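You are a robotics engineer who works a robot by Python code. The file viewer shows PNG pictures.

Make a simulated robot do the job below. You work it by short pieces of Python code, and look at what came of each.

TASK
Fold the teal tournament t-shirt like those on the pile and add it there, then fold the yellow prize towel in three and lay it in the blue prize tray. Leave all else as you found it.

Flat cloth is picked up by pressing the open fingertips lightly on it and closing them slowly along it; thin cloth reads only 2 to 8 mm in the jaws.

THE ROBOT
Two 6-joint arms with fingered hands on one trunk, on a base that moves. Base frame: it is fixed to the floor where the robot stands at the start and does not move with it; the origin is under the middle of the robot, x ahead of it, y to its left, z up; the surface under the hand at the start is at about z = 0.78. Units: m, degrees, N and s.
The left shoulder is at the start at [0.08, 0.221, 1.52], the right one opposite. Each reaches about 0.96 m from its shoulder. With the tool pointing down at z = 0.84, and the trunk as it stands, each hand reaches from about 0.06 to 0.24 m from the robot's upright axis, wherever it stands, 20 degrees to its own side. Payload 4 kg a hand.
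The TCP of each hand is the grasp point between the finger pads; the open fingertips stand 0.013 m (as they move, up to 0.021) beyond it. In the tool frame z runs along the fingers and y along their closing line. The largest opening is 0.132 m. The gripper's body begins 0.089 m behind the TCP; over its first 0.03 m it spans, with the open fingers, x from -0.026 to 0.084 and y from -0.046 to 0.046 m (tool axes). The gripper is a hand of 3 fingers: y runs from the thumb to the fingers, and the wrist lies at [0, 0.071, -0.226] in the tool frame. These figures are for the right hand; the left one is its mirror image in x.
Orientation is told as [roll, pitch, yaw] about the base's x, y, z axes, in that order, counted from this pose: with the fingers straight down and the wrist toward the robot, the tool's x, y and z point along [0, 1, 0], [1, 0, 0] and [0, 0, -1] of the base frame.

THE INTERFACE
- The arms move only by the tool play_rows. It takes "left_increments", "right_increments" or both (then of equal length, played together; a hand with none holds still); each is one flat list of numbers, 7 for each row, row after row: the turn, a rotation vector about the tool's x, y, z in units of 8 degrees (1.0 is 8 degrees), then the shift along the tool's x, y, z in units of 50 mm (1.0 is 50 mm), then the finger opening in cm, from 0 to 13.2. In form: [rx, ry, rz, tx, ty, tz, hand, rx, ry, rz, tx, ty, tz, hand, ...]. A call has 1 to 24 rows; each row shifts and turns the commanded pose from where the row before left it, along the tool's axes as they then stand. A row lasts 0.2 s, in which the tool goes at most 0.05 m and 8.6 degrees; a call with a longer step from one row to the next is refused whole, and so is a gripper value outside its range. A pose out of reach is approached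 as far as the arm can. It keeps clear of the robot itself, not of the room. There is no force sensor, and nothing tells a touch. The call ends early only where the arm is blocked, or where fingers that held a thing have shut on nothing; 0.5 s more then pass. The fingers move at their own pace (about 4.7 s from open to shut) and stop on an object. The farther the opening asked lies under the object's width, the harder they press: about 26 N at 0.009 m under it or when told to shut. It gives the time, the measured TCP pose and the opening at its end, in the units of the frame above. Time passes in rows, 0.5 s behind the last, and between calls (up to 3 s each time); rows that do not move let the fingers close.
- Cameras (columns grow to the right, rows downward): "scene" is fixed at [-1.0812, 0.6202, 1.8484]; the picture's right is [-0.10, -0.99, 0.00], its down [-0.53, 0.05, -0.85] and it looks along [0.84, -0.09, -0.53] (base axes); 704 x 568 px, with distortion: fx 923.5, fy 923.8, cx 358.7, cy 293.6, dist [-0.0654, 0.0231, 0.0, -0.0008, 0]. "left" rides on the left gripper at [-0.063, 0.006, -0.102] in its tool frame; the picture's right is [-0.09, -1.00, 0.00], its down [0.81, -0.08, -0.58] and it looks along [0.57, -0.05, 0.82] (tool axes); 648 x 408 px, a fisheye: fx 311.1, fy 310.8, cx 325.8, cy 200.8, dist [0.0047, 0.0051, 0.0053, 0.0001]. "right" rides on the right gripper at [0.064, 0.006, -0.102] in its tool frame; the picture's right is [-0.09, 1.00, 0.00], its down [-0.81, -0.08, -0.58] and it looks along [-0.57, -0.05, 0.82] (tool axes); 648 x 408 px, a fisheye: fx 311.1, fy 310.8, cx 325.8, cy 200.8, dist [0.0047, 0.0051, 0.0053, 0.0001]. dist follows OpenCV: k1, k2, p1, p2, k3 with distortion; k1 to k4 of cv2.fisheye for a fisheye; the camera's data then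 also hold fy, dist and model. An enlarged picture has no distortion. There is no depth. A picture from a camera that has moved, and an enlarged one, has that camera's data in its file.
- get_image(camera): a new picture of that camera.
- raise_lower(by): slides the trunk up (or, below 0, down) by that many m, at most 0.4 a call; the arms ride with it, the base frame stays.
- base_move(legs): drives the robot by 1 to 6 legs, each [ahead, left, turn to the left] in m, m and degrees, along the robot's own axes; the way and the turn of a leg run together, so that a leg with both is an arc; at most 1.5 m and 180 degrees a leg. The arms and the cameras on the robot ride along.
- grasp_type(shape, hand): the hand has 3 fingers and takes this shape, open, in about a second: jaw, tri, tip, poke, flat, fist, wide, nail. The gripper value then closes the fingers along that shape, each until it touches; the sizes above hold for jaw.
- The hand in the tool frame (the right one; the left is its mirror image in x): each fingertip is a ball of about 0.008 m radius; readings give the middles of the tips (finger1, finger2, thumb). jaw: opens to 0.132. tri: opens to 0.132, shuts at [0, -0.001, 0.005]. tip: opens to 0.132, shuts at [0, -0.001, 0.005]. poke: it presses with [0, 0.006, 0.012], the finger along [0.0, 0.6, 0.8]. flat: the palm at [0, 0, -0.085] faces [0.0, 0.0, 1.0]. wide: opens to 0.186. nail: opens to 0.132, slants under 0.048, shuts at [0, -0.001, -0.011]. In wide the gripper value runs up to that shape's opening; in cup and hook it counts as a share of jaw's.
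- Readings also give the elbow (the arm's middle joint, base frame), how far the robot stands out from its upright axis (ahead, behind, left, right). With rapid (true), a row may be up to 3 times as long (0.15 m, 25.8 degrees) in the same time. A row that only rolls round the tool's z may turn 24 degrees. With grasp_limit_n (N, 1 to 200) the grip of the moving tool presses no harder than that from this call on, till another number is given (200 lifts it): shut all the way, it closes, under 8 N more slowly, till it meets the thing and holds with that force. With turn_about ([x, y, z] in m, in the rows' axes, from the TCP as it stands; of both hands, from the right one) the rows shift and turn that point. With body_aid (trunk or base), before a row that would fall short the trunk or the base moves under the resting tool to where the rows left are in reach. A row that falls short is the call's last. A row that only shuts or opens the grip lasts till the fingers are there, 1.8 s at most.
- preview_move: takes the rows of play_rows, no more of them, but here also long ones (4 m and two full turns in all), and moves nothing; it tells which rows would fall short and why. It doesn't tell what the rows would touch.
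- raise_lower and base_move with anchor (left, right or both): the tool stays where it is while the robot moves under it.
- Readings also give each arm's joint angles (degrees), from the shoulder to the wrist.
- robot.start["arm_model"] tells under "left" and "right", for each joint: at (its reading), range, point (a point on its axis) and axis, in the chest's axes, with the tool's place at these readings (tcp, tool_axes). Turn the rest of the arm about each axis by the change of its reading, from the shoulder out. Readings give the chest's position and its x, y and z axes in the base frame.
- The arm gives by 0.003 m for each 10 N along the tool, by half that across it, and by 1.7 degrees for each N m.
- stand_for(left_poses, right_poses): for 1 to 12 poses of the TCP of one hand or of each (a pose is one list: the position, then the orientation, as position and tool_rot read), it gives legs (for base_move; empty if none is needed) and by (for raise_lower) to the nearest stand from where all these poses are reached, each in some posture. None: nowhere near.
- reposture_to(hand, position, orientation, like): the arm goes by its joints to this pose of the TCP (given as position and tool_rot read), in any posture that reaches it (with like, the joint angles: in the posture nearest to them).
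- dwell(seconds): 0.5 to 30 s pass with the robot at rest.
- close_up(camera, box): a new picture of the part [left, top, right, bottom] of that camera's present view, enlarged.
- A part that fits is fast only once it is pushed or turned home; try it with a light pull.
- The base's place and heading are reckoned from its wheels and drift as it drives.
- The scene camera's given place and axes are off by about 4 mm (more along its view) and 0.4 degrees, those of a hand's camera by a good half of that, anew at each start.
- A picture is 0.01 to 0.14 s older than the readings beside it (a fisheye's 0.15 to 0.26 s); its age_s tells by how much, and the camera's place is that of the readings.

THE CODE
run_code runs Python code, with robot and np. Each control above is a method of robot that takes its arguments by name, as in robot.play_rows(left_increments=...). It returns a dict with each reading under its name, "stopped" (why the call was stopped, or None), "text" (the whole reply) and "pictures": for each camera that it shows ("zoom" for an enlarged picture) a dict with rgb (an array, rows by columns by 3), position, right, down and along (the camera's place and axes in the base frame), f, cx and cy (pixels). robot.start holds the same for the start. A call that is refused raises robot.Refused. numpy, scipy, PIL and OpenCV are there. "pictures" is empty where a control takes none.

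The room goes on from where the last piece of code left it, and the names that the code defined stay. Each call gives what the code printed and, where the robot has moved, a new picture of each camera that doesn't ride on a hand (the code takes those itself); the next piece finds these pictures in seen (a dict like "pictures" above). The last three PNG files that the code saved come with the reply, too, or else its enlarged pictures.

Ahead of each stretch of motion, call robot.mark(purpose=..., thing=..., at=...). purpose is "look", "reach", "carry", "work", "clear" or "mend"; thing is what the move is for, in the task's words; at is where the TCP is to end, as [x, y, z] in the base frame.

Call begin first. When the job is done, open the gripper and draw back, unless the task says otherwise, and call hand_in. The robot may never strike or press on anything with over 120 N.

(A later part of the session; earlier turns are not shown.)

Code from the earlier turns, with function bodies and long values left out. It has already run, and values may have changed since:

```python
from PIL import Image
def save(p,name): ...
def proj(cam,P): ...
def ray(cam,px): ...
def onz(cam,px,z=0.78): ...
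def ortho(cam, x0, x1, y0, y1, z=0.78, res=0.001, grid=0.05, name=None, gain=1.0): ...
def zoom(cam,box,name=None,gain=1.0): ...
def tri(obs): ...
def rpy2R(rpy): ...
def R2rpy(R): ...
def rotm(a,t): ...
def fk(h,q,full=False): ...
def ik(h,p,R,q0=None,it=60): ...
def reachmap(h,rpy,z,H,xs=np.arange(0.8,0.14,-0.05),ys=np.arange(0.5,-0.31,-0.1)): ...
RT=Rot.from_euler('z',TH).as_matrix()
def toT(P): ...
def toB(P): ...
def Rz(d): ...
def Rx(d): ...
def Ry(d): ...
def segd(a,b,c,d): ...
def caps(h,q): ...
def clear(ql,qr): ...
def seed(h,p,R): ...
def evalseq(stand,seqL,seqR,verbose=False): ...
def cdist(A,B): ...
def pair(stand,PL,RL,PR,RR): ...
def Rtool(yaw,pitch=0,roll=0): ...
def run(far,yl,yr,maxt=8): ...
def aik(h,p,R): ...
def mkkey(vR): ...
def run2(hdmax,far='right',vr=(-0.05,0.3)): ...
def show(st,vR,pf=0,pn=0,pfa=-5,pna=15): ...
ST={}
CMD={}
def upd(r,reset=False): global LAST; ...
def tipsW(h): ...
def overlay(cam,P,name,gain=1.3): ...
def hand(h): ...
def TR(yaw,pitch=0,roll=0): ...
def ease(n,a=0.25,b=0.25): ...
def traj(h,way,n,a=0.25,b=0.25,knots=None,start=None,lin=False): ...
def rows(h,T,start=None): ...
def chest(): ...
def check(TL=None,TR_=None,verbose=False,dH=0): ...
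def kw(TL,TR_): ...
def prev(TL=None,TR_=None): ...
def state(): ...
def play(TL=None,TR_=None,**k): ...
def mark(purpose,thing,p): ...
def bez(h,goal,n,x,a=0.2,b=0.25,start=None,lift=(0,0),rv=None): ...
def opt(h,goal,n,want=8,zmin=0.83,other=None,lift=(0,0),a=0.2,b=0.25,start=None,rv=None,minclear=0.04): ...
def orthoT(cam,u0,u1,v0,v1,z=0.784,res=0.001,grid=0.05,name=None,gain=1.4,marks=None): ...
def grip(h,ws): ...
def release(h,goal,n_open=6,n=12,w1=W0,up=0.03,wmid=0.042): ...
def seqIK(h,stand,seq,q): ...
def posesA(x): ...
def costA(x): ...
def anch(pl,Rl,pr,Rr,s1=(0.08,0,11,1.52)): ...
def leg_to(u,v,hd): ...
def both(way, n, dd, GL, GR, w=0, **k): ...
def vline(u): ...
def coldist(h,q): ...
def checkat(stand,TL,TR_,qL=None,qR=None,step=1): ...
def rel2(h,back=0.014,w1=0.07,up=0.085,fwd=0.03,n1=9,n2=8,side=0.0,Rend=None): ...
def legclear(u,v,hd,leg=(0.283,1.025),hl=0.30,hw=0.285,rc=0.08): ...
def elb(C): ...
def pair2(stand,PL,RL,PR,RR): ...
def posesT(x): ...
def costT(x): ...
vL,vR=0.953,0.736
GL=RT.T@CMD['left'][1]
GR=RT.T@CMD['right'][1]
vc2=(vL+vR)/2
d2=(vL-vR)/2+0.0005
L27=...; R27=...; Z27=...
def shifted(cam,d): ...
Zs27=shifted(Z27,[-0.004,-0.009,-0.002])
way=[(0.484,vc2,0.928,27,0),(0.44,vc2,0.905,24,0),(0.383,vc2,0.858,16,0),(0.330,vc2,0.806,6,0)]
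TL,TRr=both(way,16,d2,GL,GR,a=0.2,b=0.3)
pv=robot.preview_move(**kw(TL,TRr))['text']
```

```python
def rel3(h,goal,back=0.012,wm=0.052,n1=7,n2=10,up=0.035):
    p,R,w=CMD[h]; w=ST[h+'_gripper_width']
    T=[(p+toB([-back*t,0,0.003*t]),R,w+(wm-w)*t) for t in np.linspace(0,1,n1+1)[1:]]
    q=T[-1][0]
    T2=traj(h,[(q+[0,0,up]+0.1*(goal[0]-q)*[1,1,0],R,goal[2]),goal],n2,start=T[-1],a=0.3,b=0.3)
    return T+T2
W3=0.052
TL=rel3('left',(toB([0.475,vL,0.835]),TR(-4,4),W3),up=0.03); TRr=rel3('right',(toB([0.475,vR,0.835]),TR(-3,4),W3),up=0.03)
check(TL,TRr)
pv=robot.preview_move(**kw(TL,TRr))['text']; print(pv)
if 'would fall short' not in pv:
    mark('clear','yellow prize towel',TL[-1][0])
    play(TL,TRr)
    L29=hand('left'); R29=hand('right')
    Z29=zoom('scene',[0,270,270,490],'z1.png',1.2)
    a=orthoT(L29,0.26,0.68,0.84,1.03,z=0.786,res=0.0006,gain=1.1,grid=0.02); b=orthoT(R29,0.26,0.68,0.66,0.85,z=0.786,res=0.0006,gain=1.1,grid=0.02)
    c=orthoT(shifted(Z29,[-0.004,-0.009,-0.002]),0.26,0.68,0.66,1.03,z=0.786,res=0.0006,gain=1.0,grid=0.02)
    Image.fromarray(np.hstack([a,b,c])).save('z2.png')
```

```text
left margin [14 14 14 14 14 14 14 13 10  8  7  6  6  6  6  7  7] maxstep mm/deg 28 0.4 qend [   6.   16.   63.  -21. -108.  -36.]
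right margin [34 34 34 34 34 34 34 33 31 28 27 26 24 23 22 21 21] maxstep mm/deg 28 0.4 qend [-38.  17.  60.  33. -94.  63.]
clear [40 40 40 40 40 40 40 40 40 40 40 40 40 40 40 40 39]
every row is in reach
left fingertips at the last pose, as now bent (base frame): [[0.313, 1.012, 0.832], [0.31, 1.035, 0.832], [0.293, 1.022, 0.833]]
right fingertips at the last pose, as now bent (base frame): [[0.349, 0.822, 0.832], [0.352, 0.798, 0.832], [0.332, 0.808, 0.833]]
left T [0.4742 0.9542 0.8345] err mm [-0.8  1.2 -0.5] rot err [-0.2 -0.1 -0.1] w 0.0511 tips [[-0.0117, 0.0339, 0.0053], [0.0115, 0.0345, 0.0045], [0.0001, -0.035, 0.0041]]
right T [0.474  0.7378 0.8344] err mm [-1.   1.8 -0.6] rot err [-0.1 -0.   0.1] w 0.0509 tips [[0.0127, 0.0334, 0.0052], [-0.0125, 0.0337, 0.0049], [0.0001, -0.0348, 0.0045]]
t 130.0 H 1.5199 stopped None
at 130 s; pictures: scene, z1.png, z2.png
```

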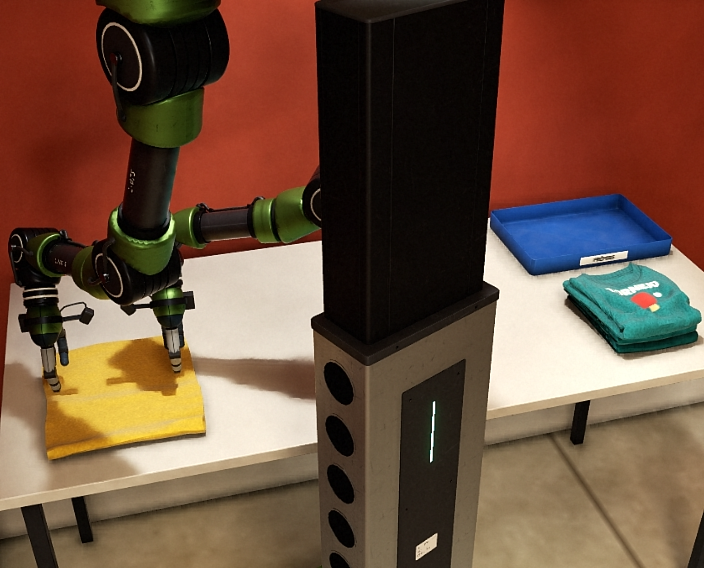

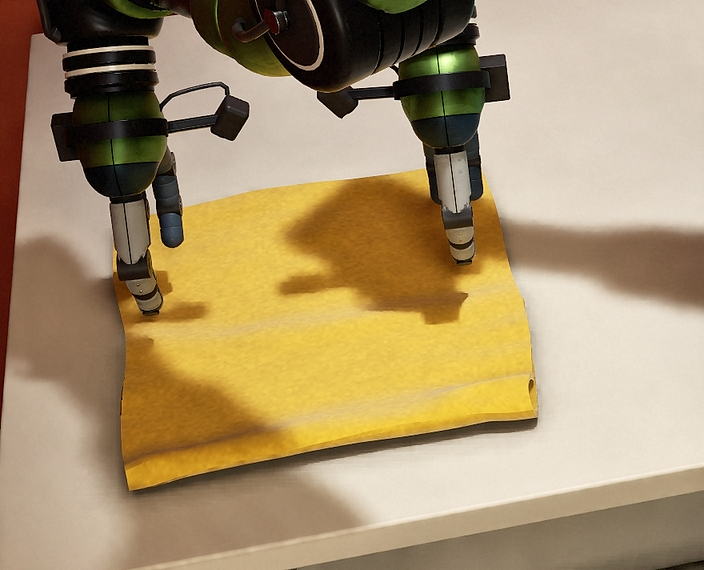

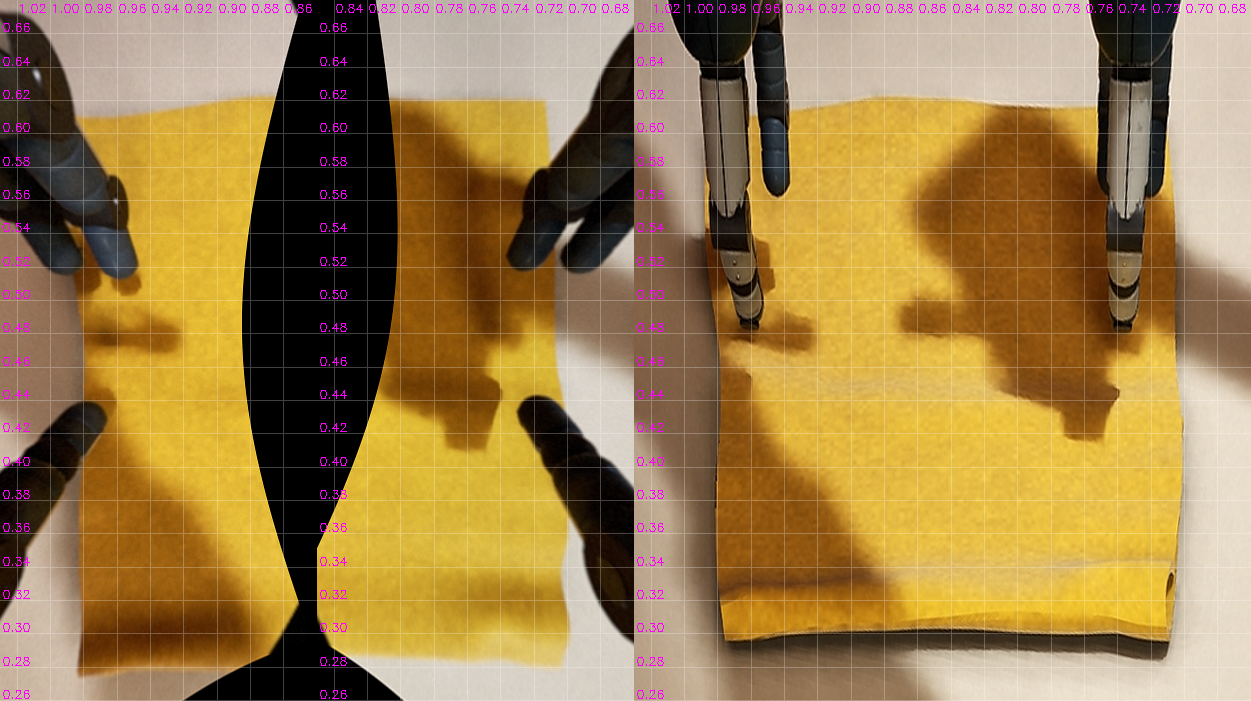

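```python
W3=0.05
ws=[W3,0.045,0.04,0.035,0.03,0.025,0.02,0,0,0]
TL=traj('left',[(toB([0.466,vL-0.003,0.7957]),TR(-3,-2),W3)],6,a=0.2,b=0.7)
TRr=traj('right',[(toB([0.468,vR+0.001,0.7957]),TR(-2,-2),W3)],6,a=0.2,b=0.7)
TL+=[(TL[-1][0],TL[-1][1],w) for w in ws]; TRr+=[(TRr[-1][0],TRr[-1][1],w) for w in ws]
check(TL,TRr)
pv=robot.preview_move(**kw(TL,TRr))['text']; print(pv)
if 'would fall short' not in pv:
    mark('reach','yellow prize towel',TL[-1][0])
    play(TL,TRr)
    L30=hand('left'); R30=hand('right'); save(L30,'z2.png'); save(R30,'z3.png')
    Z30=zoom('scene',[0,270,270,490],'z1.png',1.2)
```

```text
left margin [ 7  8 10 11 11 12 12 12 12 12 12 12 12 12 12 12] maxstep mm/deg 12 1.8 qend [   5.   22.   44.  -21. -103.  -30.]
right margin [22 23 24 26 26 27 27 27 27 27 27 27 27 27 27 27] maxstep mm/deg 12 1.8 qend [-36.  24.  42.  37. -88.  55.]
clear [39 38 37 36 36 35 35 35 35 35 35 35 35 35 35 35]
every row is in reach
left fingertips at the last pose, as now bent (base frame): [[0.329, 1.01, 0.789], [0.326, 1.034, 0.789], [0.259, 1.014, 0.792]]
right fingertips at the last pose, as now bent (base frame): [[0.363, 0.825, 0.789], [0.367, 0.801, 0.789], [0.298, 0.804, 0.792]]
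left T [0.4662 0.951  0.7961] err mm [0.2 1.  0.4] rot err [ 0.  -0.2 -0.1] w 0.0142 tips [[-0.0126, 0.0099, 0.0028], [0.0118, 0.0087, 0.0028], [0.0001, -0.0092, 0.0013]]
right T [0.4681 0.7398 0.797 ] err mm [0.1 2.8 1.3] rot err [ 0.1 -0.3 -0. ] w 0.0 tips [[0.012, 0.0055, 0.0051], [-0.0128, 0.0052, 0.0053], [0.0001, -0.0096, 0.0043]]
t 135.8 H 1.5199 stopped None
at 136 s; pictures: scene, z2.png, z3.png, z1.png
```

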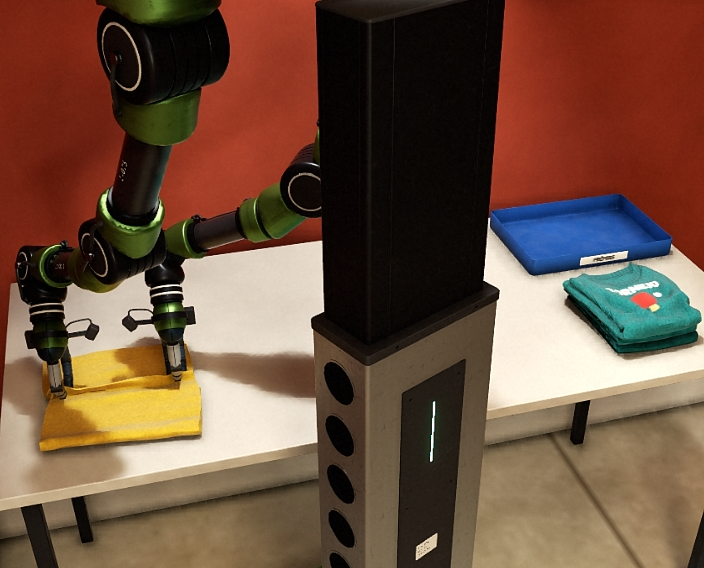

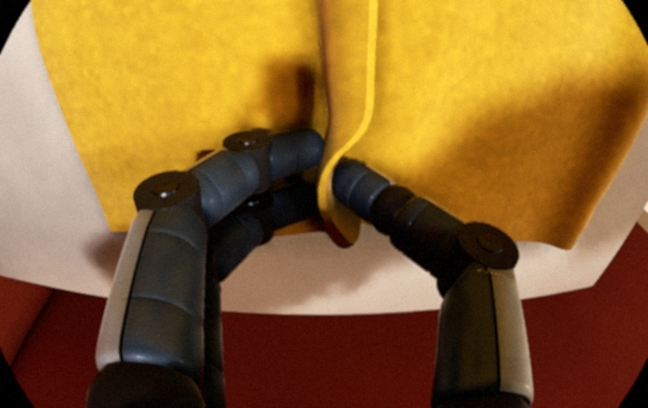

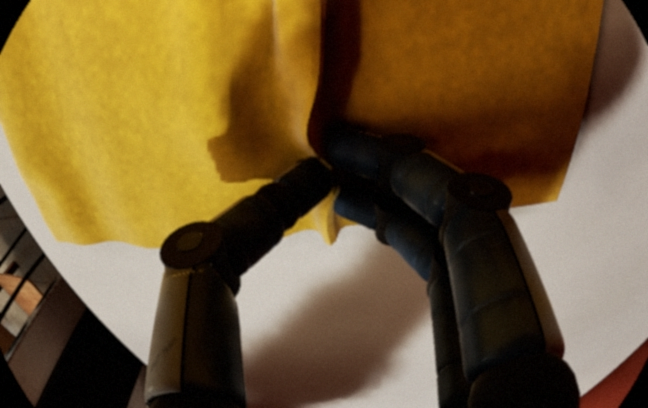

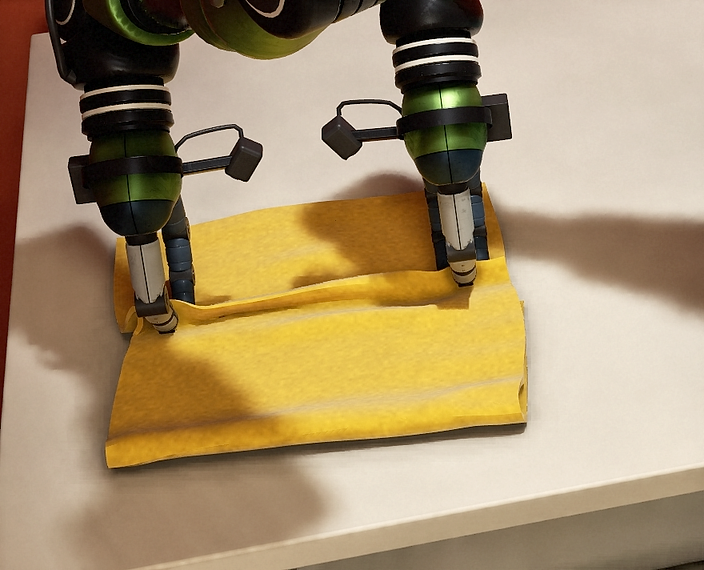

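```python
p,R,_=CMD['right']; c0=toT(p)
mark('mend','yellow prize towel',p)
T=[(toB([c0[0]-du,c0[1],c0[2]+dz]),TR(-2,pt),0.046) for du,dz,pt in ((0,0.004,-1.5),(0.001,0.009,-0.5),(0.003,0.012,0.5),(0.005,0.013,1.5))]
T+=[T[-1]]
play(None,T)
R31=hand('right'); overlay(R31,tipsW('right'),'z3.png',1.3)
Z31=zoom('scene',[0,270,270,490],'z1.png',1.2)
b=orthoT(R31,0.26,0.68,0.66,0.85,z=0.786,res=0.0006,gain=1.2,grid=0.02,marks=toT(tipsW('right')))
c=orthoT(shifted(Z31,[-0.004,-0.009,-0.002]),0.26,0.68,0.66,1.03,z=0.786,res=0.0006,gain=1.0,grid=0.02)
Image.fromarray(np.hstack([c,b])).save('z2.png')
```

```text
left T [0.4661 0.951  0.7961] err mm [0.1 1.  0.4] rot err [ 0.  -0.2 -0.1] w 0.0142 tips [[-0.0126, 0.0099, 0.0028], [0.0118, 0.0087, 0.0028], [0.0001, -0.0092, 0.0013]]
right T [0.463  0.7384 0.8082] err mm [-0.   1.4 -0.5] rot err [-0.2 -0.  -0.1] w 0.0457 tips [[0.0117, 0.0318, 0.0062], [-0.0118, 0.031, 0.0053], [0.0002, -0.0325, 0.0051]]
t 137.0 H 1.5199 stopped None
at 137 s; pictures: scene, z3.png, z1.png, z2.png
```

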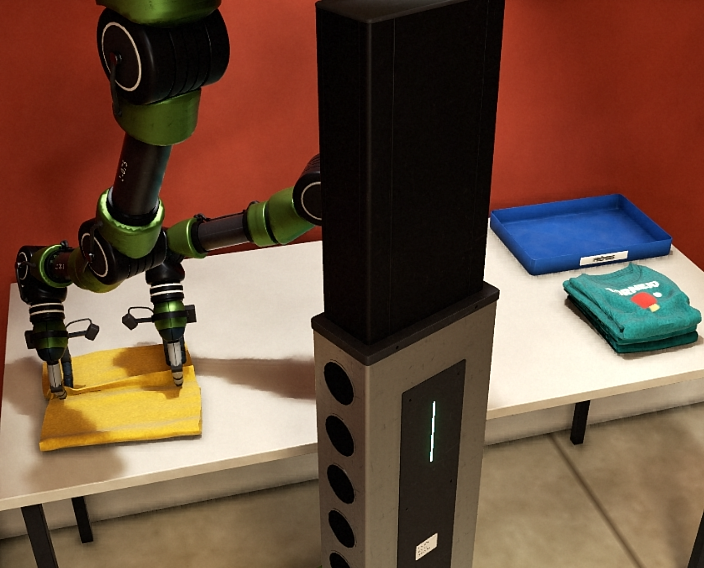

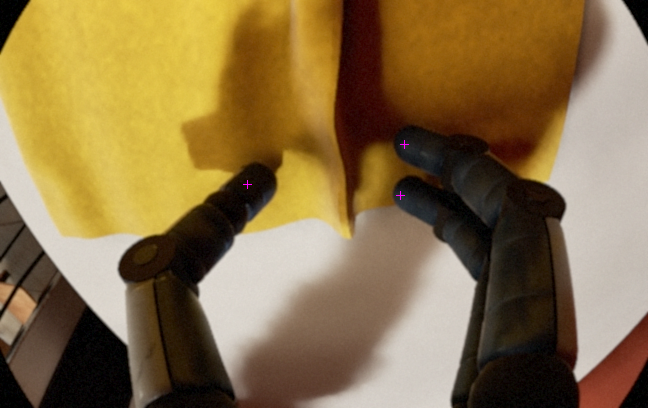

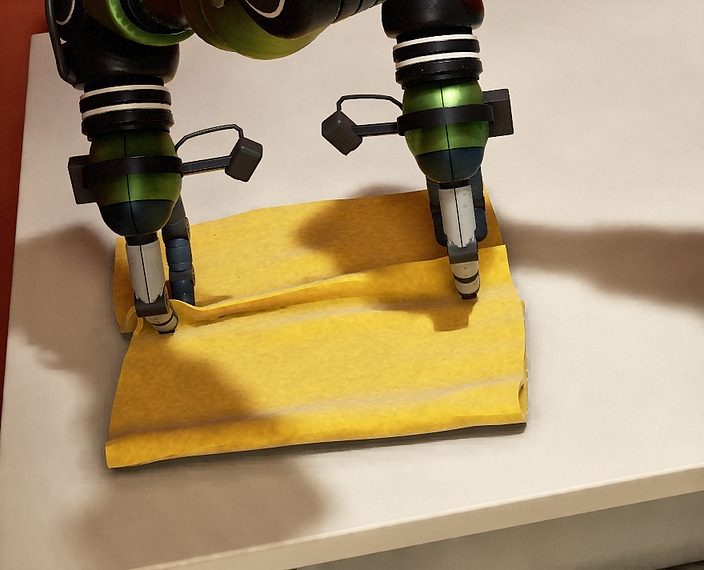

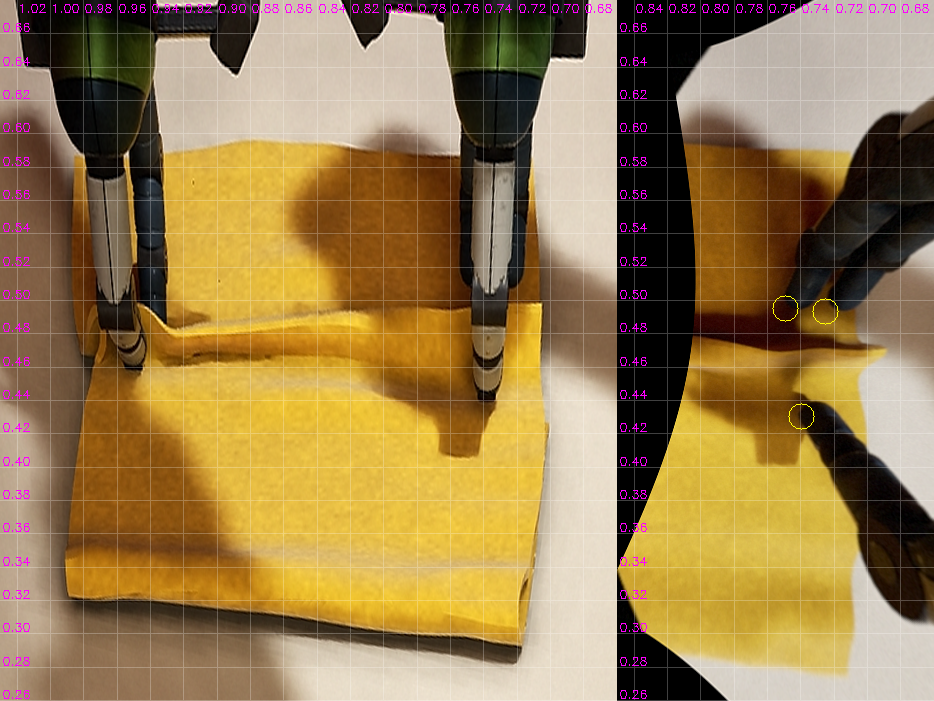

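```python
c0=toT(CMD['right'][0]); R=TR(-2,1.5)
T=[(toB([u,c0[1],z]),R,w) for u,z,w in ((0.461,0.8065,0.04),(0.460,0.803,0.035),(0.460,0.799,0.035),(0.460,0.7948,0.035),(0.460,0.7948,0.035))]
for i,w in enumerate((0.031,0.027,0.023,0.019)): T.append((toB([0.460+0.002*(i+1),c0[1],0.7948]),R,w))
T+=[(T[-1][0],R,0)]*3
mark('mend','yellow prize towel',T[-1][0])
play(None,T)
R32=hand('right'); overlay(R32,tipsW('right'),'z3.png',1.3)
Z32=zoom('scene',[0,270,270,490],'z1.png',1.2)
```

```text
left T [0.4661 0.951  0.7961] err mm [0.1 1.  0.4] rot err [ 0.  -0.3 -0.1] w 0.0142 tips [[-0.0126, 0.0099, 0.0028], [0.0118, 0.0087, 0.0028], [0.0001, -0.0092, 0.0013]]
right T [0.468  0.7395 0.7956] err mm [0.  2.5 0.8] rot err [-0.1 -0.  -0.1] w 0.0139 tips [[0.0118, 0.0097, 0.003], [-0.0114, 0.0088, 0.0027], [0.0, -0.0078, 0.0001]]
t 139.9 H 1.5199 stopped None
at 140 s; pictures: scene, z3.png, z1.png
```

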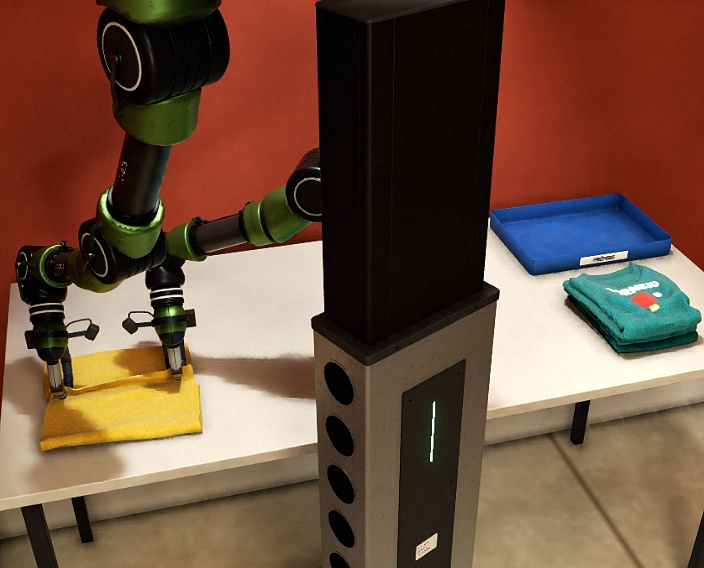

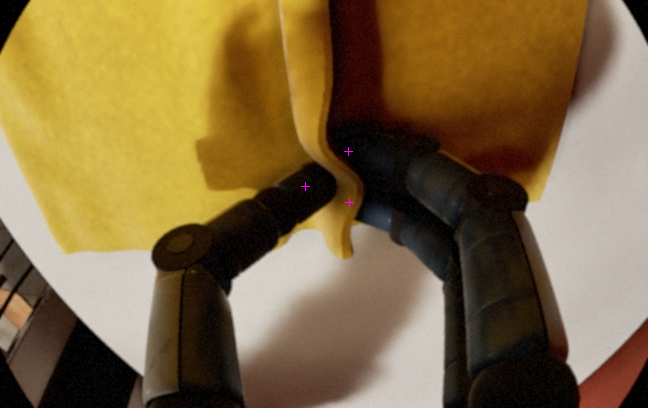

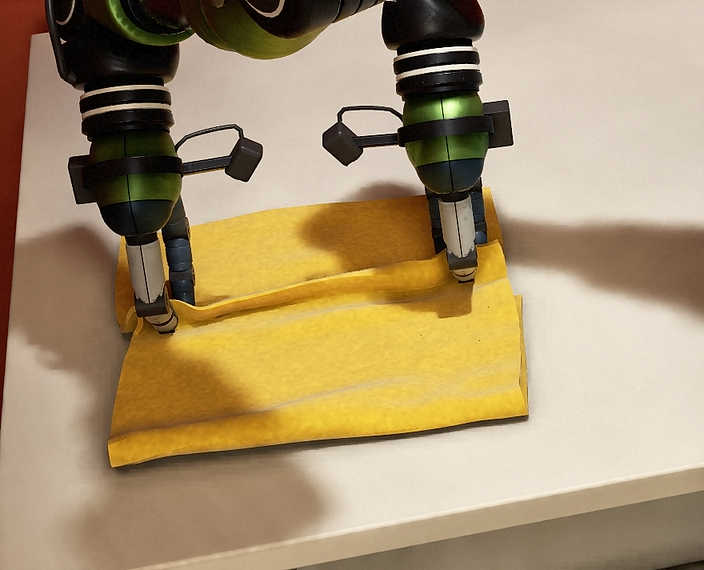

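```python
GL=RT.T@CMD['left'][1]; GR=RT.T@CMD['right'][1]
pl=toT(CMD['left'][0]); pr=toT(CMD['right'][0]); vc3=(pl[1]+pr[1])/2; d3=(pl[1]-pr[1])/2+0.001
TL,TRr=both([(0.44,vc3,0.838,7,-1),(0.37,vc3+0.004,0.905,19,-3),(0.325,vc3+0.007,0.936,26,-4),(0.297,vc3+0.009,0.927,26,-4)],16,d3,GL,GR,a=0.25,b=0.3)
check(TL,TRr)
pv=robot.preview_move(**kw(TL,TRr))['text']; print(pv)
if 'would fall short' not in pv:
    mark('work','yellow prize towel',TL[-1][0])
    play(TL,TRr)
    L33=hand('left'); R33=hand('right'); save(L33,'z2.png'); save(R33,'z3.png')
    Z33=zoom('scene',[0,260,280,490],'z1.png',1.2)
```

```text
left margin [11 10  8  6  5  5  4  5  5  6  6  8  9 10 11 11] maxstep mm/deg 21 2.6 qend [  34.  -14.  113.  -16. -104.  -68.]
right margin [27 26 25 24 23 23 22 22 22 21 20 19 20 21 22 22] maxstep mm/deg 22 2.6 qend [-74.   9.  88.  12. -93. 105.]
clear [ 35  36  36  37  37  37  37  37  37  29  18   7  -3  -9 -13 -15]
right hand would fall short: row 15 (row 15: the arm would meet the other arm; short by 0.004 m and 0.0 degrees; the last pose is in reach with the trunk moved by 0.05 m; with body_aid the robot looks for a place from which the rows are in reach)
left fingertips at the last pose, as now bent (base frame): [[0.144, 0.988, 0.927], [0.141, 1.012, 0.927], [0.125, 0.999, 0.921]]
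right fingertips at the last pose, as now bent (base frame): [[0.164, 0.799, 0.928], [0.165, 0.775, 0.928], [0.148, 0.786, 0.922]]
at 140 s; pictures: scene
```

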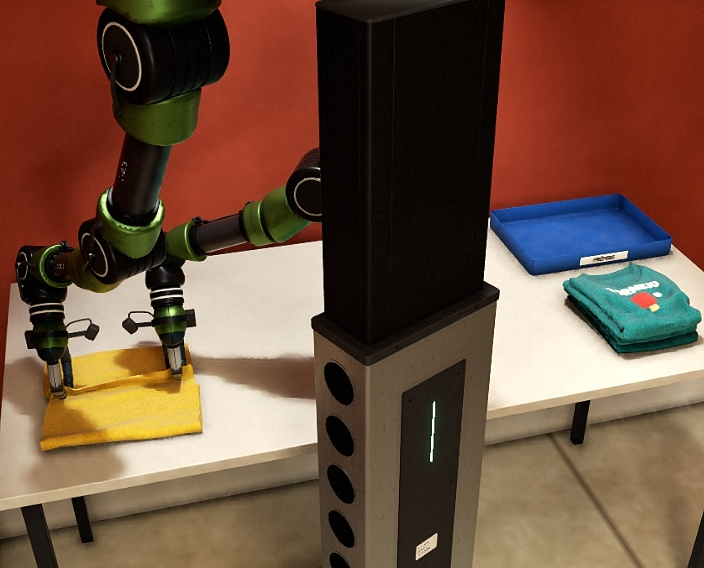

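```python
def both2(way,n,dd,GL,GR,w=0,**k):
    # way: (u,v,z,pitchL,pitchR,yaw)
    WL=[];WR=[]
    for u,v,z,pL,pR,yw in way:
        c=np.array([u,v,z]); e=Rz(yw)@[0,dd,0]
        WL.append((toB(c+e),RT@Rz(yw)@Ry(-pL)@GL,w)); WR.append((toB(c-e),RT@Rz(yw)@Ry(-pR)@GR,w))
    P=np.array([(CMD['left'][0]+CMD['right'][0])/2]+[toB(x[:3]) for x in way]); d=np.r_[0,np.cumsum(np.linalg.norm(np.diff(P,axis=0),axis=1)+1e-4)]
    return traj('left',WL,n,knots=d/d[-1],**k),traj('right',WR,n,knots=d/d[-1],**k)
TL,TRr=both2([(0.44,vc3,0.838,7,3,-1),(0.37,vc3+0.004,0.905,19,7,-3),(0.325,vc3+0.007,0.936,24,9,-4),(0.297,vc3+0.009,0.927,22,7,-4)],16,d3,GL,GR,a=0.25,b=0.3)
check(TL,TRr)
pv=robot.preview_move(**kw(TL,TRr))['text']; print(pv)
if 'would fall short' not in pv:
    mark('work','yellow prize towel',TL[-1][0])
    play(TL,TRr)
    L33=hand('left'); R33=hand('right'); save(L33,'z2.png'); save(R33,'z3.png')
    Z33=zoom('scene',[0,260,280,490],'z1.png',1.2)
```

```text
left margin [11 10  8  6  5  5  4  5  5  5  5  6  7  7  8  8] maxstep mm/deg 21 2.6 qend [  31.  -13.  112.  -19. -107.  -67.]
right margin [27 26 25 23 21 20 20 19 19 18 18 18 19 20 21 21] maxstep mm/deg 22 1.1 qend [-64.   7.  90.  31. -94.  97.]
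clear [35 36 36 37 38 38 38 39 39 40 40 41 41 41 41 41]
every row is in reach
left fingertips at the last pose, as now bent (base frame): [[0.144, 0.988, 0.926], [0.141, 1.012, 0.926], [0.124, 0.999, 0.922]]
right fingertips at the last pose, as now bent (base frame): [[0.164, 0.799, 0.925], [0.165, 0.775, 0.924], [0.147, 0.786, 0.925]]
left T [0.3042 0.9612 0.9258] err mm [-0.3  1.4 -1.2] rot err [-0.3 -0.3 -0.1] w 0.0127 tips [[-0.0121, 0.0098, 0.0045], [0.0116, 0.0107, 0.0035], [0.0006, -0.0092, -0.0001]]
right T [0.2887 0.7479 0.9263] err mm [-0.8  2.7 -0.7] rot err [-0.3 -0.2 -0. ] w 0.0124 tips [[0.0118, 0.0097, 0.003], [-0.0114, 0.0088, 0.0027], [0.0, -0.0078, 0.0001]]
t 143.5 H 1.5199 stopped None
at 145 s; pictures: scene, z2.png, z3.png, z1.png
```

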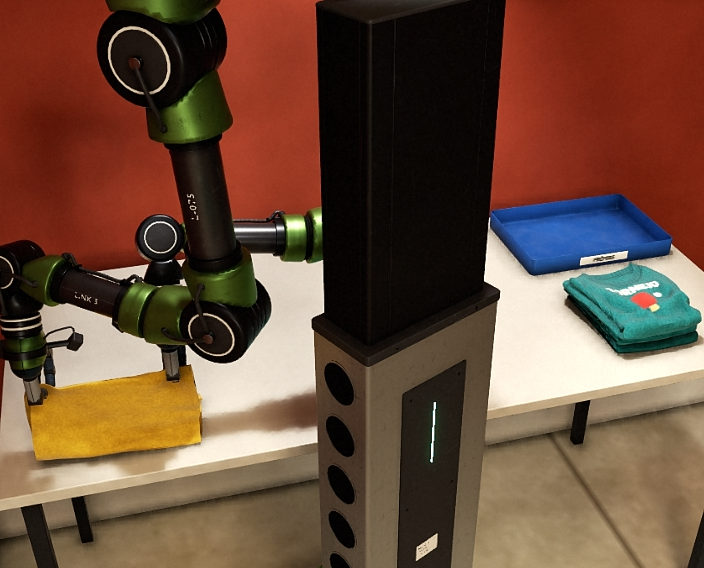

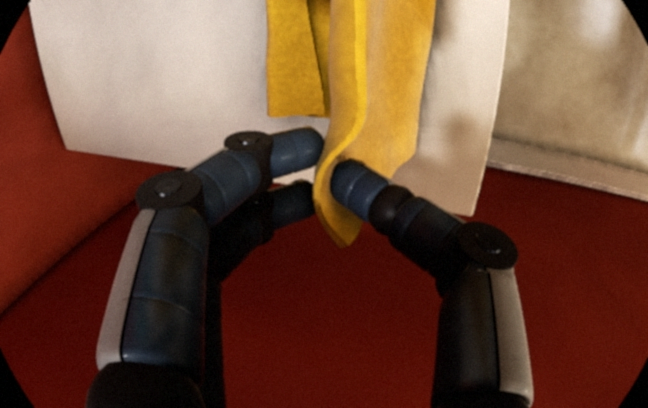

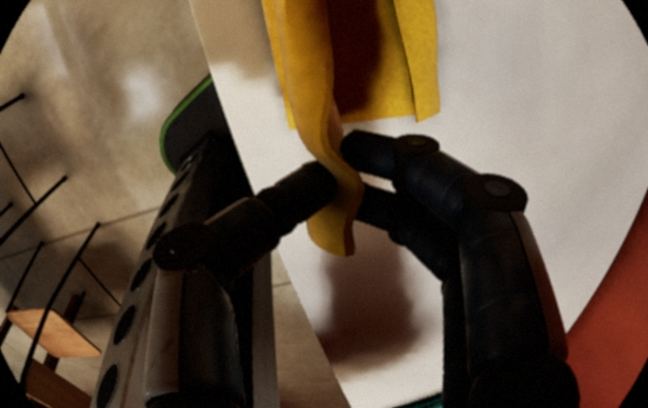

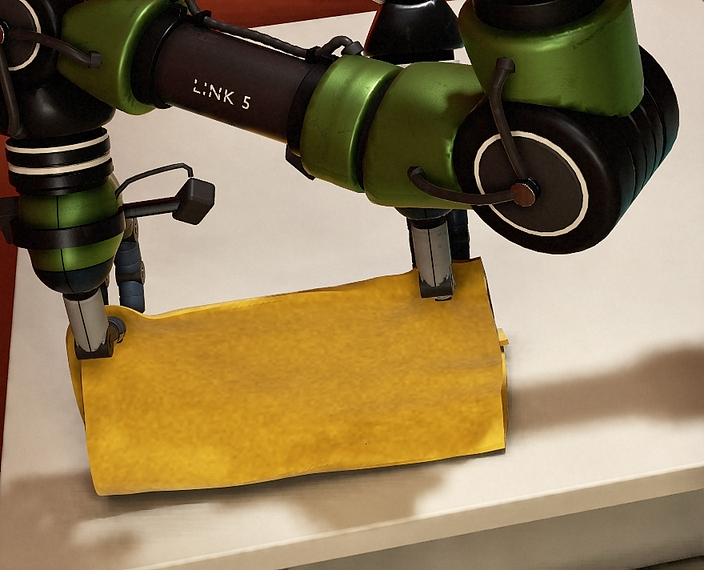

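```python
print('flap1 corners',toT(onz(L33,[(269,117),(267,5)],0.784)),toT(onz(R33,[(440,113),(433,5),(290,127)],0.784)))
print('near fold',toT(onz(shifted(Z33,[-0.004,-0.009,-0.002]),[(100,494),(300,480),(502,450)],0.785)))
for cam,px,h in ((L33,(324,115),'left'),(R33,(419,122),'right')):
    for z in (0.79,0.80,0.81,0.82,0.83):
        P=onz(cam,px,z)[0]; print(h,toT(P),round(np.linalg.norm(P-np.array(ST[h+'_position'])),3))
Za=zoom('left',[220,0,460,240],'z1.png',1.4); Zb=zoom('right',[240,0,480,240],'z2.png',1.6)
Zc=zoom('scene',[160,370,230,450],'z3.png',1.4)
```

```text
flap1 corners [[0.414  0.9874 0.784 ]
 [0.4069 0.8851 0.784 ]] [[0.4096 0.7035 0.784 ]
 [0.411  0.8009 0.784 ]
 [0.2754 0.7214 0.784 ]]
near fold [[0.3018 0.993  0.785 ]
 [0.2787 0.8607 0.785 ]
 [0.2715 0.7228 0.785 ]]
left [0.357  0.9796 0.79  ] 0.147
left [0.3531 0.9762 0.8   ] 0.136
left [0.3493 0.9728 0.81  ] 0.125
left [0.3454 0.9694 0.82  ] 0.114
left [0.3416 0.9659 0.83  ] 0.103
right [0.3854 0.7016 0.79  ] 0.173
right [0.3812 0.7062 0.8   ] 0.162
right [0.3771 0.7109 0.81  ] 0.151
right [0.3729 0.7155 0.82  ] 0.139
right [0.3688 0.7202 0.83  ] 0.128
at 145 s; pictures: z1.png, z2.png, z3.png
```

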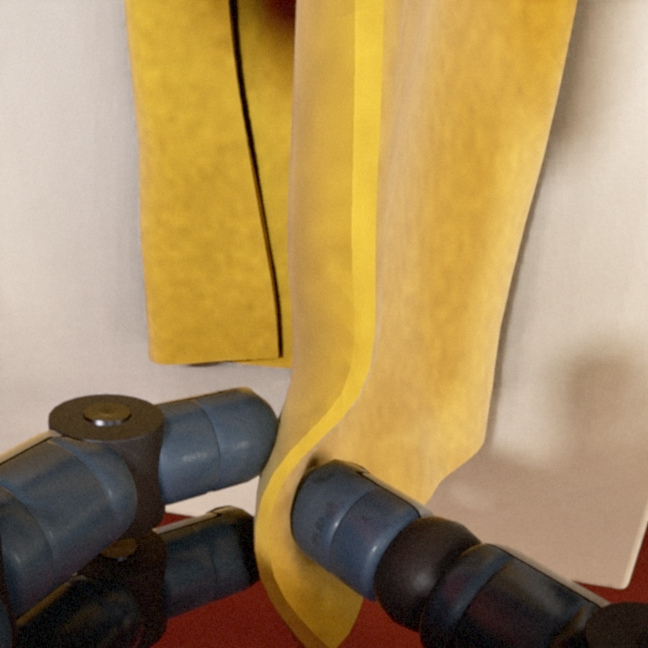

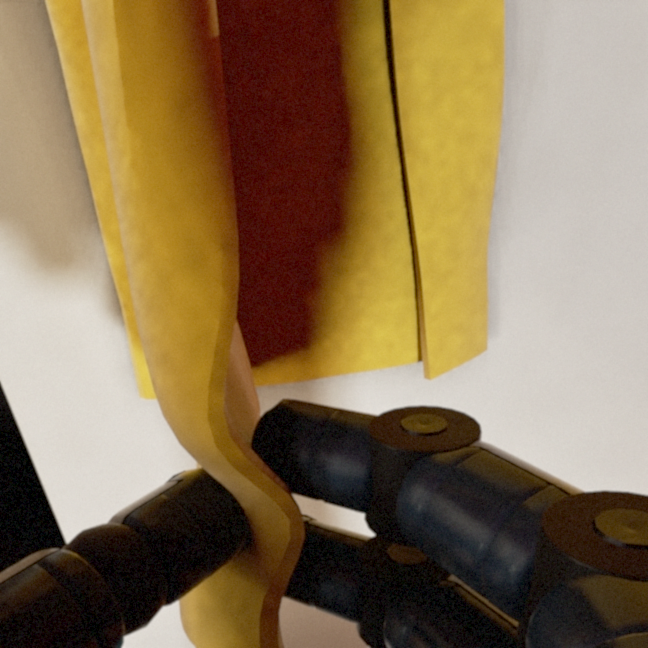

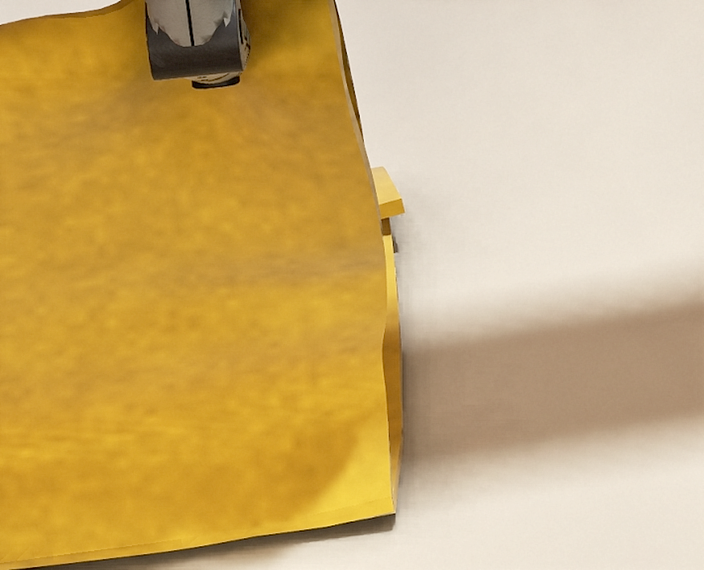

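```python
for pl_,pr_ in ((52,42),(58,48)):
    TL,TRr=both2([(0.36,vc3+0.006,0.995,pl_*0.68,pr_*0.5,-2.5),(0.44,vc3+0.002,1.07,pl_*0.88,pr_*0.8,-1),(0.505,vc3,1.13,pl_,pr_,0)],16,d3,GL,GR,a=0.25,b=0.35)
    check(TL,TRr)
    pv=robot.preview_move(**kw(TL,TRr))['text']; print(pv)
    if 'would fall short' not in pv: break
if 'would fall short' not in pv:
    mark('mend','yellow prize towel',TL[-1][0])
    play(TL,TRr)
    L34=hand('left'); R34=hand('right'); save(L34,'z2.png'); save(R34,'z3.png')
    Z34=zoom('scene',[0,130,300,440],'z1.png',1.2)
```

```text
left margin [ 8  7  6  5  4  3  2  1  0 -1 -2 -3 -4 -4 -4 -4] maxstep mm/deg 25 3.7 qend [  19.    2.  126.    6. -119.  -42.]
right margin [ 20  19  17  13  10   7   4   1  -2  -4  -6  -7  -8  -9  -9 -10] maxstep mm/deg 26 3.9 qend [ -53.   15.  111.   -4. -125.   77.]
clear [41 41 41 41 41 41 40 40 40 40 39 39 39 39 39 39]
left hand would fall short: row 11, 13 (row 11: joint 5 at its end (1 is at the shoulder); short by 0.027 m and 1.0 degrees; the last pose is in reach with the trunk moved by 0.05 m; with body_aid the robot looks for a place from which the rows are in reach)
right hand would fall short: row 9, 10, 11, 12, 13, 15 (row 9: joint 5 at its end (1 is at the shoulder); short by 0.01 m and 1.0 degrees; no clear posture reaches the last pose from here; it does with the base -0.2 m ahead and 0.0 to the left; it does with the tool turned by [11.0, 1.0, 10.0] degrees about the base axes; with body_aid the robot looks for a place from which the rows are in reach)
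left fingertips at the last pose, as now bent (base frame): [[0.342, 1.016, 1.134], [0.338, 1.039, 1.136], [0.325, 1.026, 1.123]]
right fingertips at the last pose, as now bent (base frame): [[0.376, 0.828, 1.135], [0.378, 0.804, 1.133], [0.362, 0.814, 1.124]]
left margin [8 8 7 7 7 7 6 5 4 4 3 3 2 2 2 2] maxstep mm/deg 25 4.9 qend [  21.   -1.  127.   11. -113.  -42.]
right margin [20 19 17 14 10  7  4  2  0 -2 -4 -5 -6 -6 -7 -7] maxstep mm/deg 26 4.7 qend [ -56.   14.  111.  -11. -122.   76.]
clear [41 41 41 41 41 41 41 40 40 40 39 39 39 39 39 39]
right hand would fall short: row 10, 11, 12, 13, 15 (row 10: joint 5 at its end (1 is at the shoulder); short by 0.025 m and 3.0 degrees; the last pose is in reach with the trunk moved by 0.05 m; with body_aid the robot looks for a place from which the rows are in reach)
left fingertips at the last pose, as now bent (base frame): [[0.342, 1.015, 1.135], [0.337, 1.039, 1.137], [0.326, 1.026, 1.122]]
right fingertips at the last pose, as now bent (base frame): [[0.375, 0.828, 1.135], [0.378, 0.804, 1.134], [0.363, 0.814, 1.123]]
at 145 s; pictures: scene
```

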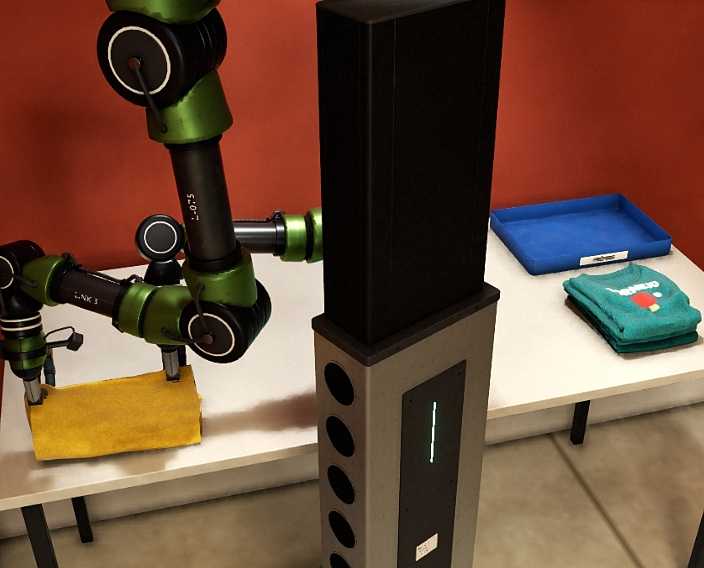

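```python
stn=(0.1472,0.4784,24.7,1.52)
for ut in (0.5,0.56,0.62):
  for ro in (0,15,25):
    row=[]
    for pt in (45,55,65,75):
        M=Rx(ro)@Ry(-pt)
        o=pair2(stn,(ut,vc3+d3,1.125),M@GL,(ut,vc3-d3,1.125),M@GR); row.append((round(o[0]),round(o[1]),round(float(o[2]),2)))
    print(ut,ro,row)
```

```text
0.5 0 [(-11, -7, 0.04), (0, -2, 0.04), (11, 3, 0.04), (22, 8, 0.03)]
0.5 15 [(-1, 6, 0.05), (11, 11, 0.05), (16, 16, 0.05), (19, 20, 0.04)]
0.5 25 [(7, 17, 0.05), (15, 22, 0.06), (15, 26, 0.06), (18, 28, 0.04)]
0.56 0 [(-9, -6, 0.04), (2, 0, 0.04), (13, 7, 0.04), (25, 13, 0.04)]
0.56 15 [(0, 7, 0.05), (11, 13, 0.05), (23, 19, 0.05), (25, 24, 0.05)]
0.56 25 [(6, 17, 0.06), (18, 24, 0.06), (22, 29, 0.06), (24, 33, 0.06)]
0.62 0 [(-6, -4, 0.04), (4, 3, 0.04), (16, 10, 0.04), (28, 17, 0.04)]
0.62 15 [(1, 8, 0.05), (12, 15, 0.05), (24, 22, 0.05), (32, 29, 0.05)]
0.62 25 [(7, 18, 0.06), (18, 25, 0.06), (30, 32, 0.06), (31, 38, 0.06)]
at 145 s; pictures: none, as the robot has not moved
```

```python
TL,TRr=both2([(0.365,vc3+0.006,0.995,43,30,-2.5),(0.455,vc3+0.002,1.07,61,57,-1),(0.54,vc3,1.128,72,74,0)],17,d3,GL,GR,a=0.25,b=0.35)
check(TL,TRr)
pv=robot.preview_move(**kw(TL,TRr))['text']; print(pv)
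if 'would fall short' not in pv:
    mark('mend','yellow prize towel',TL[-1][0])
    play(TL,TRr)
    L34=hand('left'); R34=hand('right'); save(L34,'z2.png'); save(R34,'z3.png')
    Z34=zoom('scene',[0,130,300,440],'z1.png',1.2)
```

```text
left margin [ 8  8  8  8  9 10 10 11 12 14 15 16 18 19 19 20 20] maxstep mm/deg 26 5.8 qend [ 22.  -5. 123.  20. -95. -42.]
right margin [20 19 17 14 11  9  7  5  4  5  5  6  7  8  9 10 10] maxstep mm/deg 27 6.3 qend [ -62.    9.  104.  -37. -105.   75.]
clear [41 41 41 40 40 40 38 36 34 32 34 37 37 37 37 37 37]
every row is in reach
left fingertips at the last pose, as now bent (base frame): [[0.374, 1.021, 1.135], [0.37, 1.045, 1.136], [0.362, 1.032, 1.119]]
right fingertips at the last pose, as now bent (base frame): [[0.406, 0.833, 1.137], [0.41, 0.81, 1.135], [0.401, 0.821, 1.12]]
left T [0.5391 0.9533 1.1279] err mm [-0.9  2.3 -0.1] rot err [-0.3 -0.1 -0.2] w 0.0124 tips [[-0.0121, 0.0098, 0.0045], [0.0119, 0.0105, 0.0036], [-0.0003, -0.0068, -0.0002]]
right T [0.5389 0.7393 1.1274] err mm [-1.1  3.3 -0.6] rot err [-0.2  0.1 -0.2] w 0.0102 tips [[0.0123, 0.0111, 0.0057], [-0.0122, 0.0091, 0.0041], [0.0002, -0.0063, -0.0005]]
t 149.3 H 1.5199 stopped None
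at 151 s; pictures: scene, z2.png, z3.png, z1.png
```

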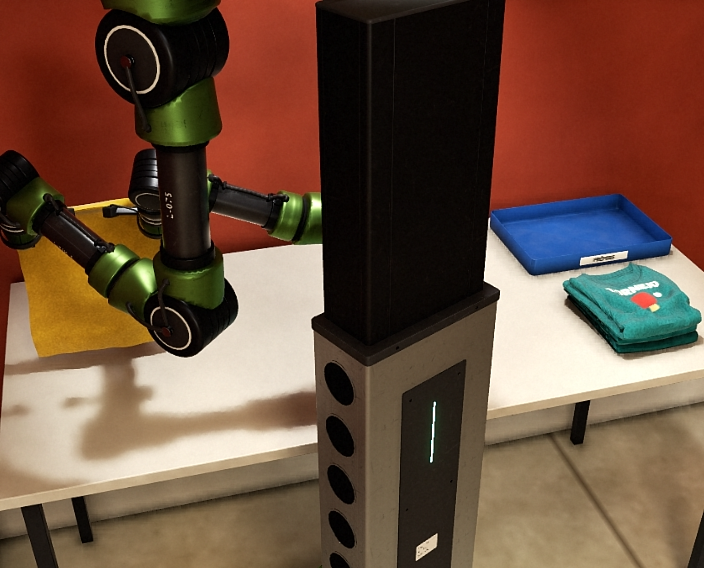

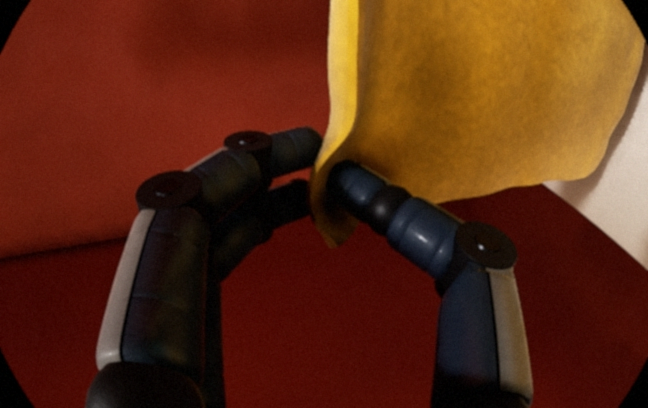

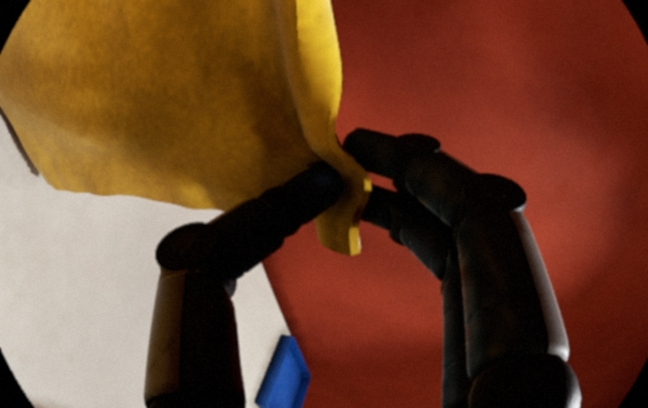

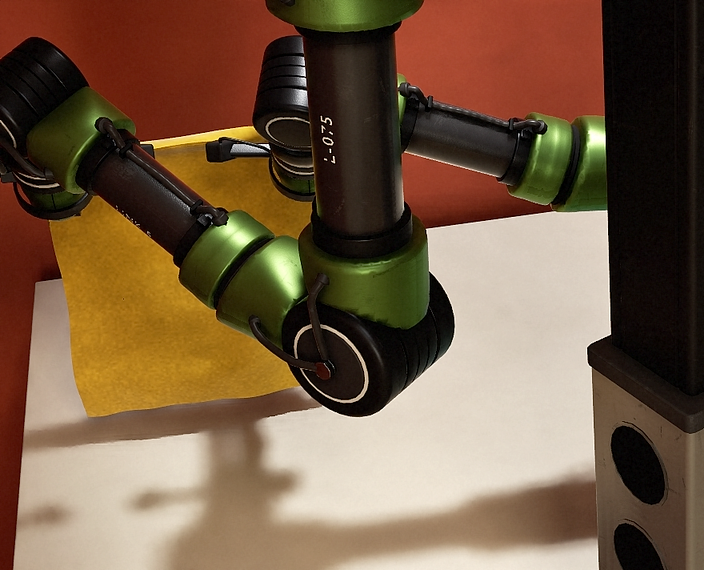

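```python
Zs=shifted(Z34,[-0.004,-0.009,-0.002])
P,e=tri([(Zs,(88,416)),(L34,(592,176))]); print('L corner',toT(P),np.round(e,1).ravel())
for z in (0.80,0.81,0.82,0.83): print(z,toT(onz(R34,[(38,174),(3,108)],z)),toT(onz(L34,[(592,176),(640,65)],z)))
Za=zoom('scene',[20,310,170,380],'z1.png',1.3)
```

```text
L corner [0.5492 0.9901 0.8274] [-4.8 -0.7  2.5 -3.5]
0.8 [[0.5645 0.7291 0.8   ]
 [0.5605 0.8098 0.8   ]] [[0.5587 1.0035 0.8   ]
 [0.5505 0.8694 0.8   ]]
0.81 [[0.5611 0.7312 0.81  ]
 [0.5573 0.8096 0.81  ]] [[0.5556 1.0004 0.81  ]
 [0.5476 0.87   0.81  ]]
0.82 [[0.5577 0.7332 0.82  ]
 [0.554  0.8094 0.82  ]] [[0.5524 0.9973 0.82  ]
 [0.5447 0.8705 0.82  ]]
0.83 [[0.5544 0.7352 0.83  ]
 [0.5507 0.8093 0.83  ]] [[0.5493 0.9942 0.83  ]
 [0.5418 0.8711 0.83  ]]
at 151 s; pictures: z1.png
```

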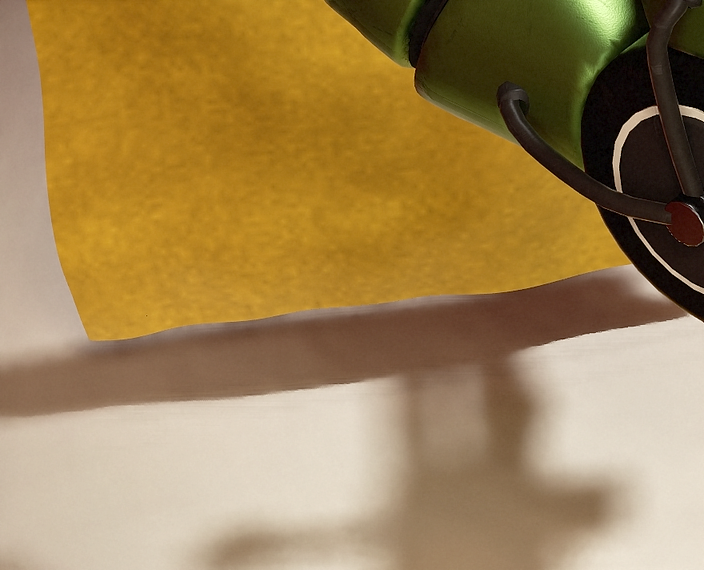

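```python
Zs=shifted(Za,[-0.004,-0.009,-0.002])
for px in ((90,340),(400,303),(620,266)):
    w=ray(Zs,px)[0]; p=Zs['position']; t=(0.556-toT(p)[0])/toT(w)[0]; print(toT(p+w*t))
TL,TRr=both2([(0.527,vc3,1.102,68,69,0),(0.485,vc3,1.062,60,58,0),(0.43,vc3,1.0,44,35,0),(0.372,vc3,0.932,27,13,0)],18,d3,GL,GR,a=0.25,b=0.3)
check(TL,TRr)
pv=robot.preview_move(**kw(TL,TRr))['text']; print(pv)
if 'would fall short' not in pv:
    mark('work','yellow prize towel',TL[-1][0])
    play(TL,TRr)
    L35=hand('left'); R35=hand('right'); save(L35,'z2.png'); save(R35,'z3.png')
    Z35=zoom('scene',[0,240,280,470],'z1.png',1.2)
```

```text
[0.556  0.9866 0.8205]
[0.556  0.8645 0.815 ]
[0.556  0.7745 0.8164]
left margin [20 20 20 19 18 16 15 13 12 11  9  9  8  7  7  7  7  7] maxstep mm/deg 20 3.8 qend [  23.  -10.  110.  -13. -108.  -54.]
right margin [10 10 10  9  9  8  7  7  7  7  8  9 11 12 13 13 14 14] maxstep mm/deg 20 5.5 qend [ -56.    7.   91.   26. -101.   87.]
clear [37 37 37 37 37 37 37 37 38 38 38 39 39 40 40 40 40 40]
every row is in reach
left fingertips at the last pose, as now bent (base frame): [[0.213, 0.992, 0.931], [0.211, 1.016, 0.932], [0.194, 1.002, 0.928]]
right fingertips at the last pose, as now bent (base frame): [[0.248, 0.805, 0.929], [0.25, 0.781, 0.93], [0.232, 0.791, 0.93]]
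left T [0.3713 0.953  0.931 ] err mm [-0.7  2.  -1. ] rot err [-0.3 -0.3 -0.1] w 0.0122 tips [[-0.0121, 0.0098, 0.0045], [0.0117, 0.0094, 0.0042], [-0.0002, -0.0084, 0.0]]
right T [0.371  0.7377 0.9316] err mm [-1.   1.7 -0.4] rot err [-0.3 -0.2 -0.1] w 0.0098 tips [[0.012, 0.0102, 0.0041], [-0.0117, 0.0088, 0.003], [0.0001, -0.0074, 0.0011]]
t 155.5 H 1.5199 stopped None
at 158 s; pictures: scene, z2.png, z3.png, z1.png
```

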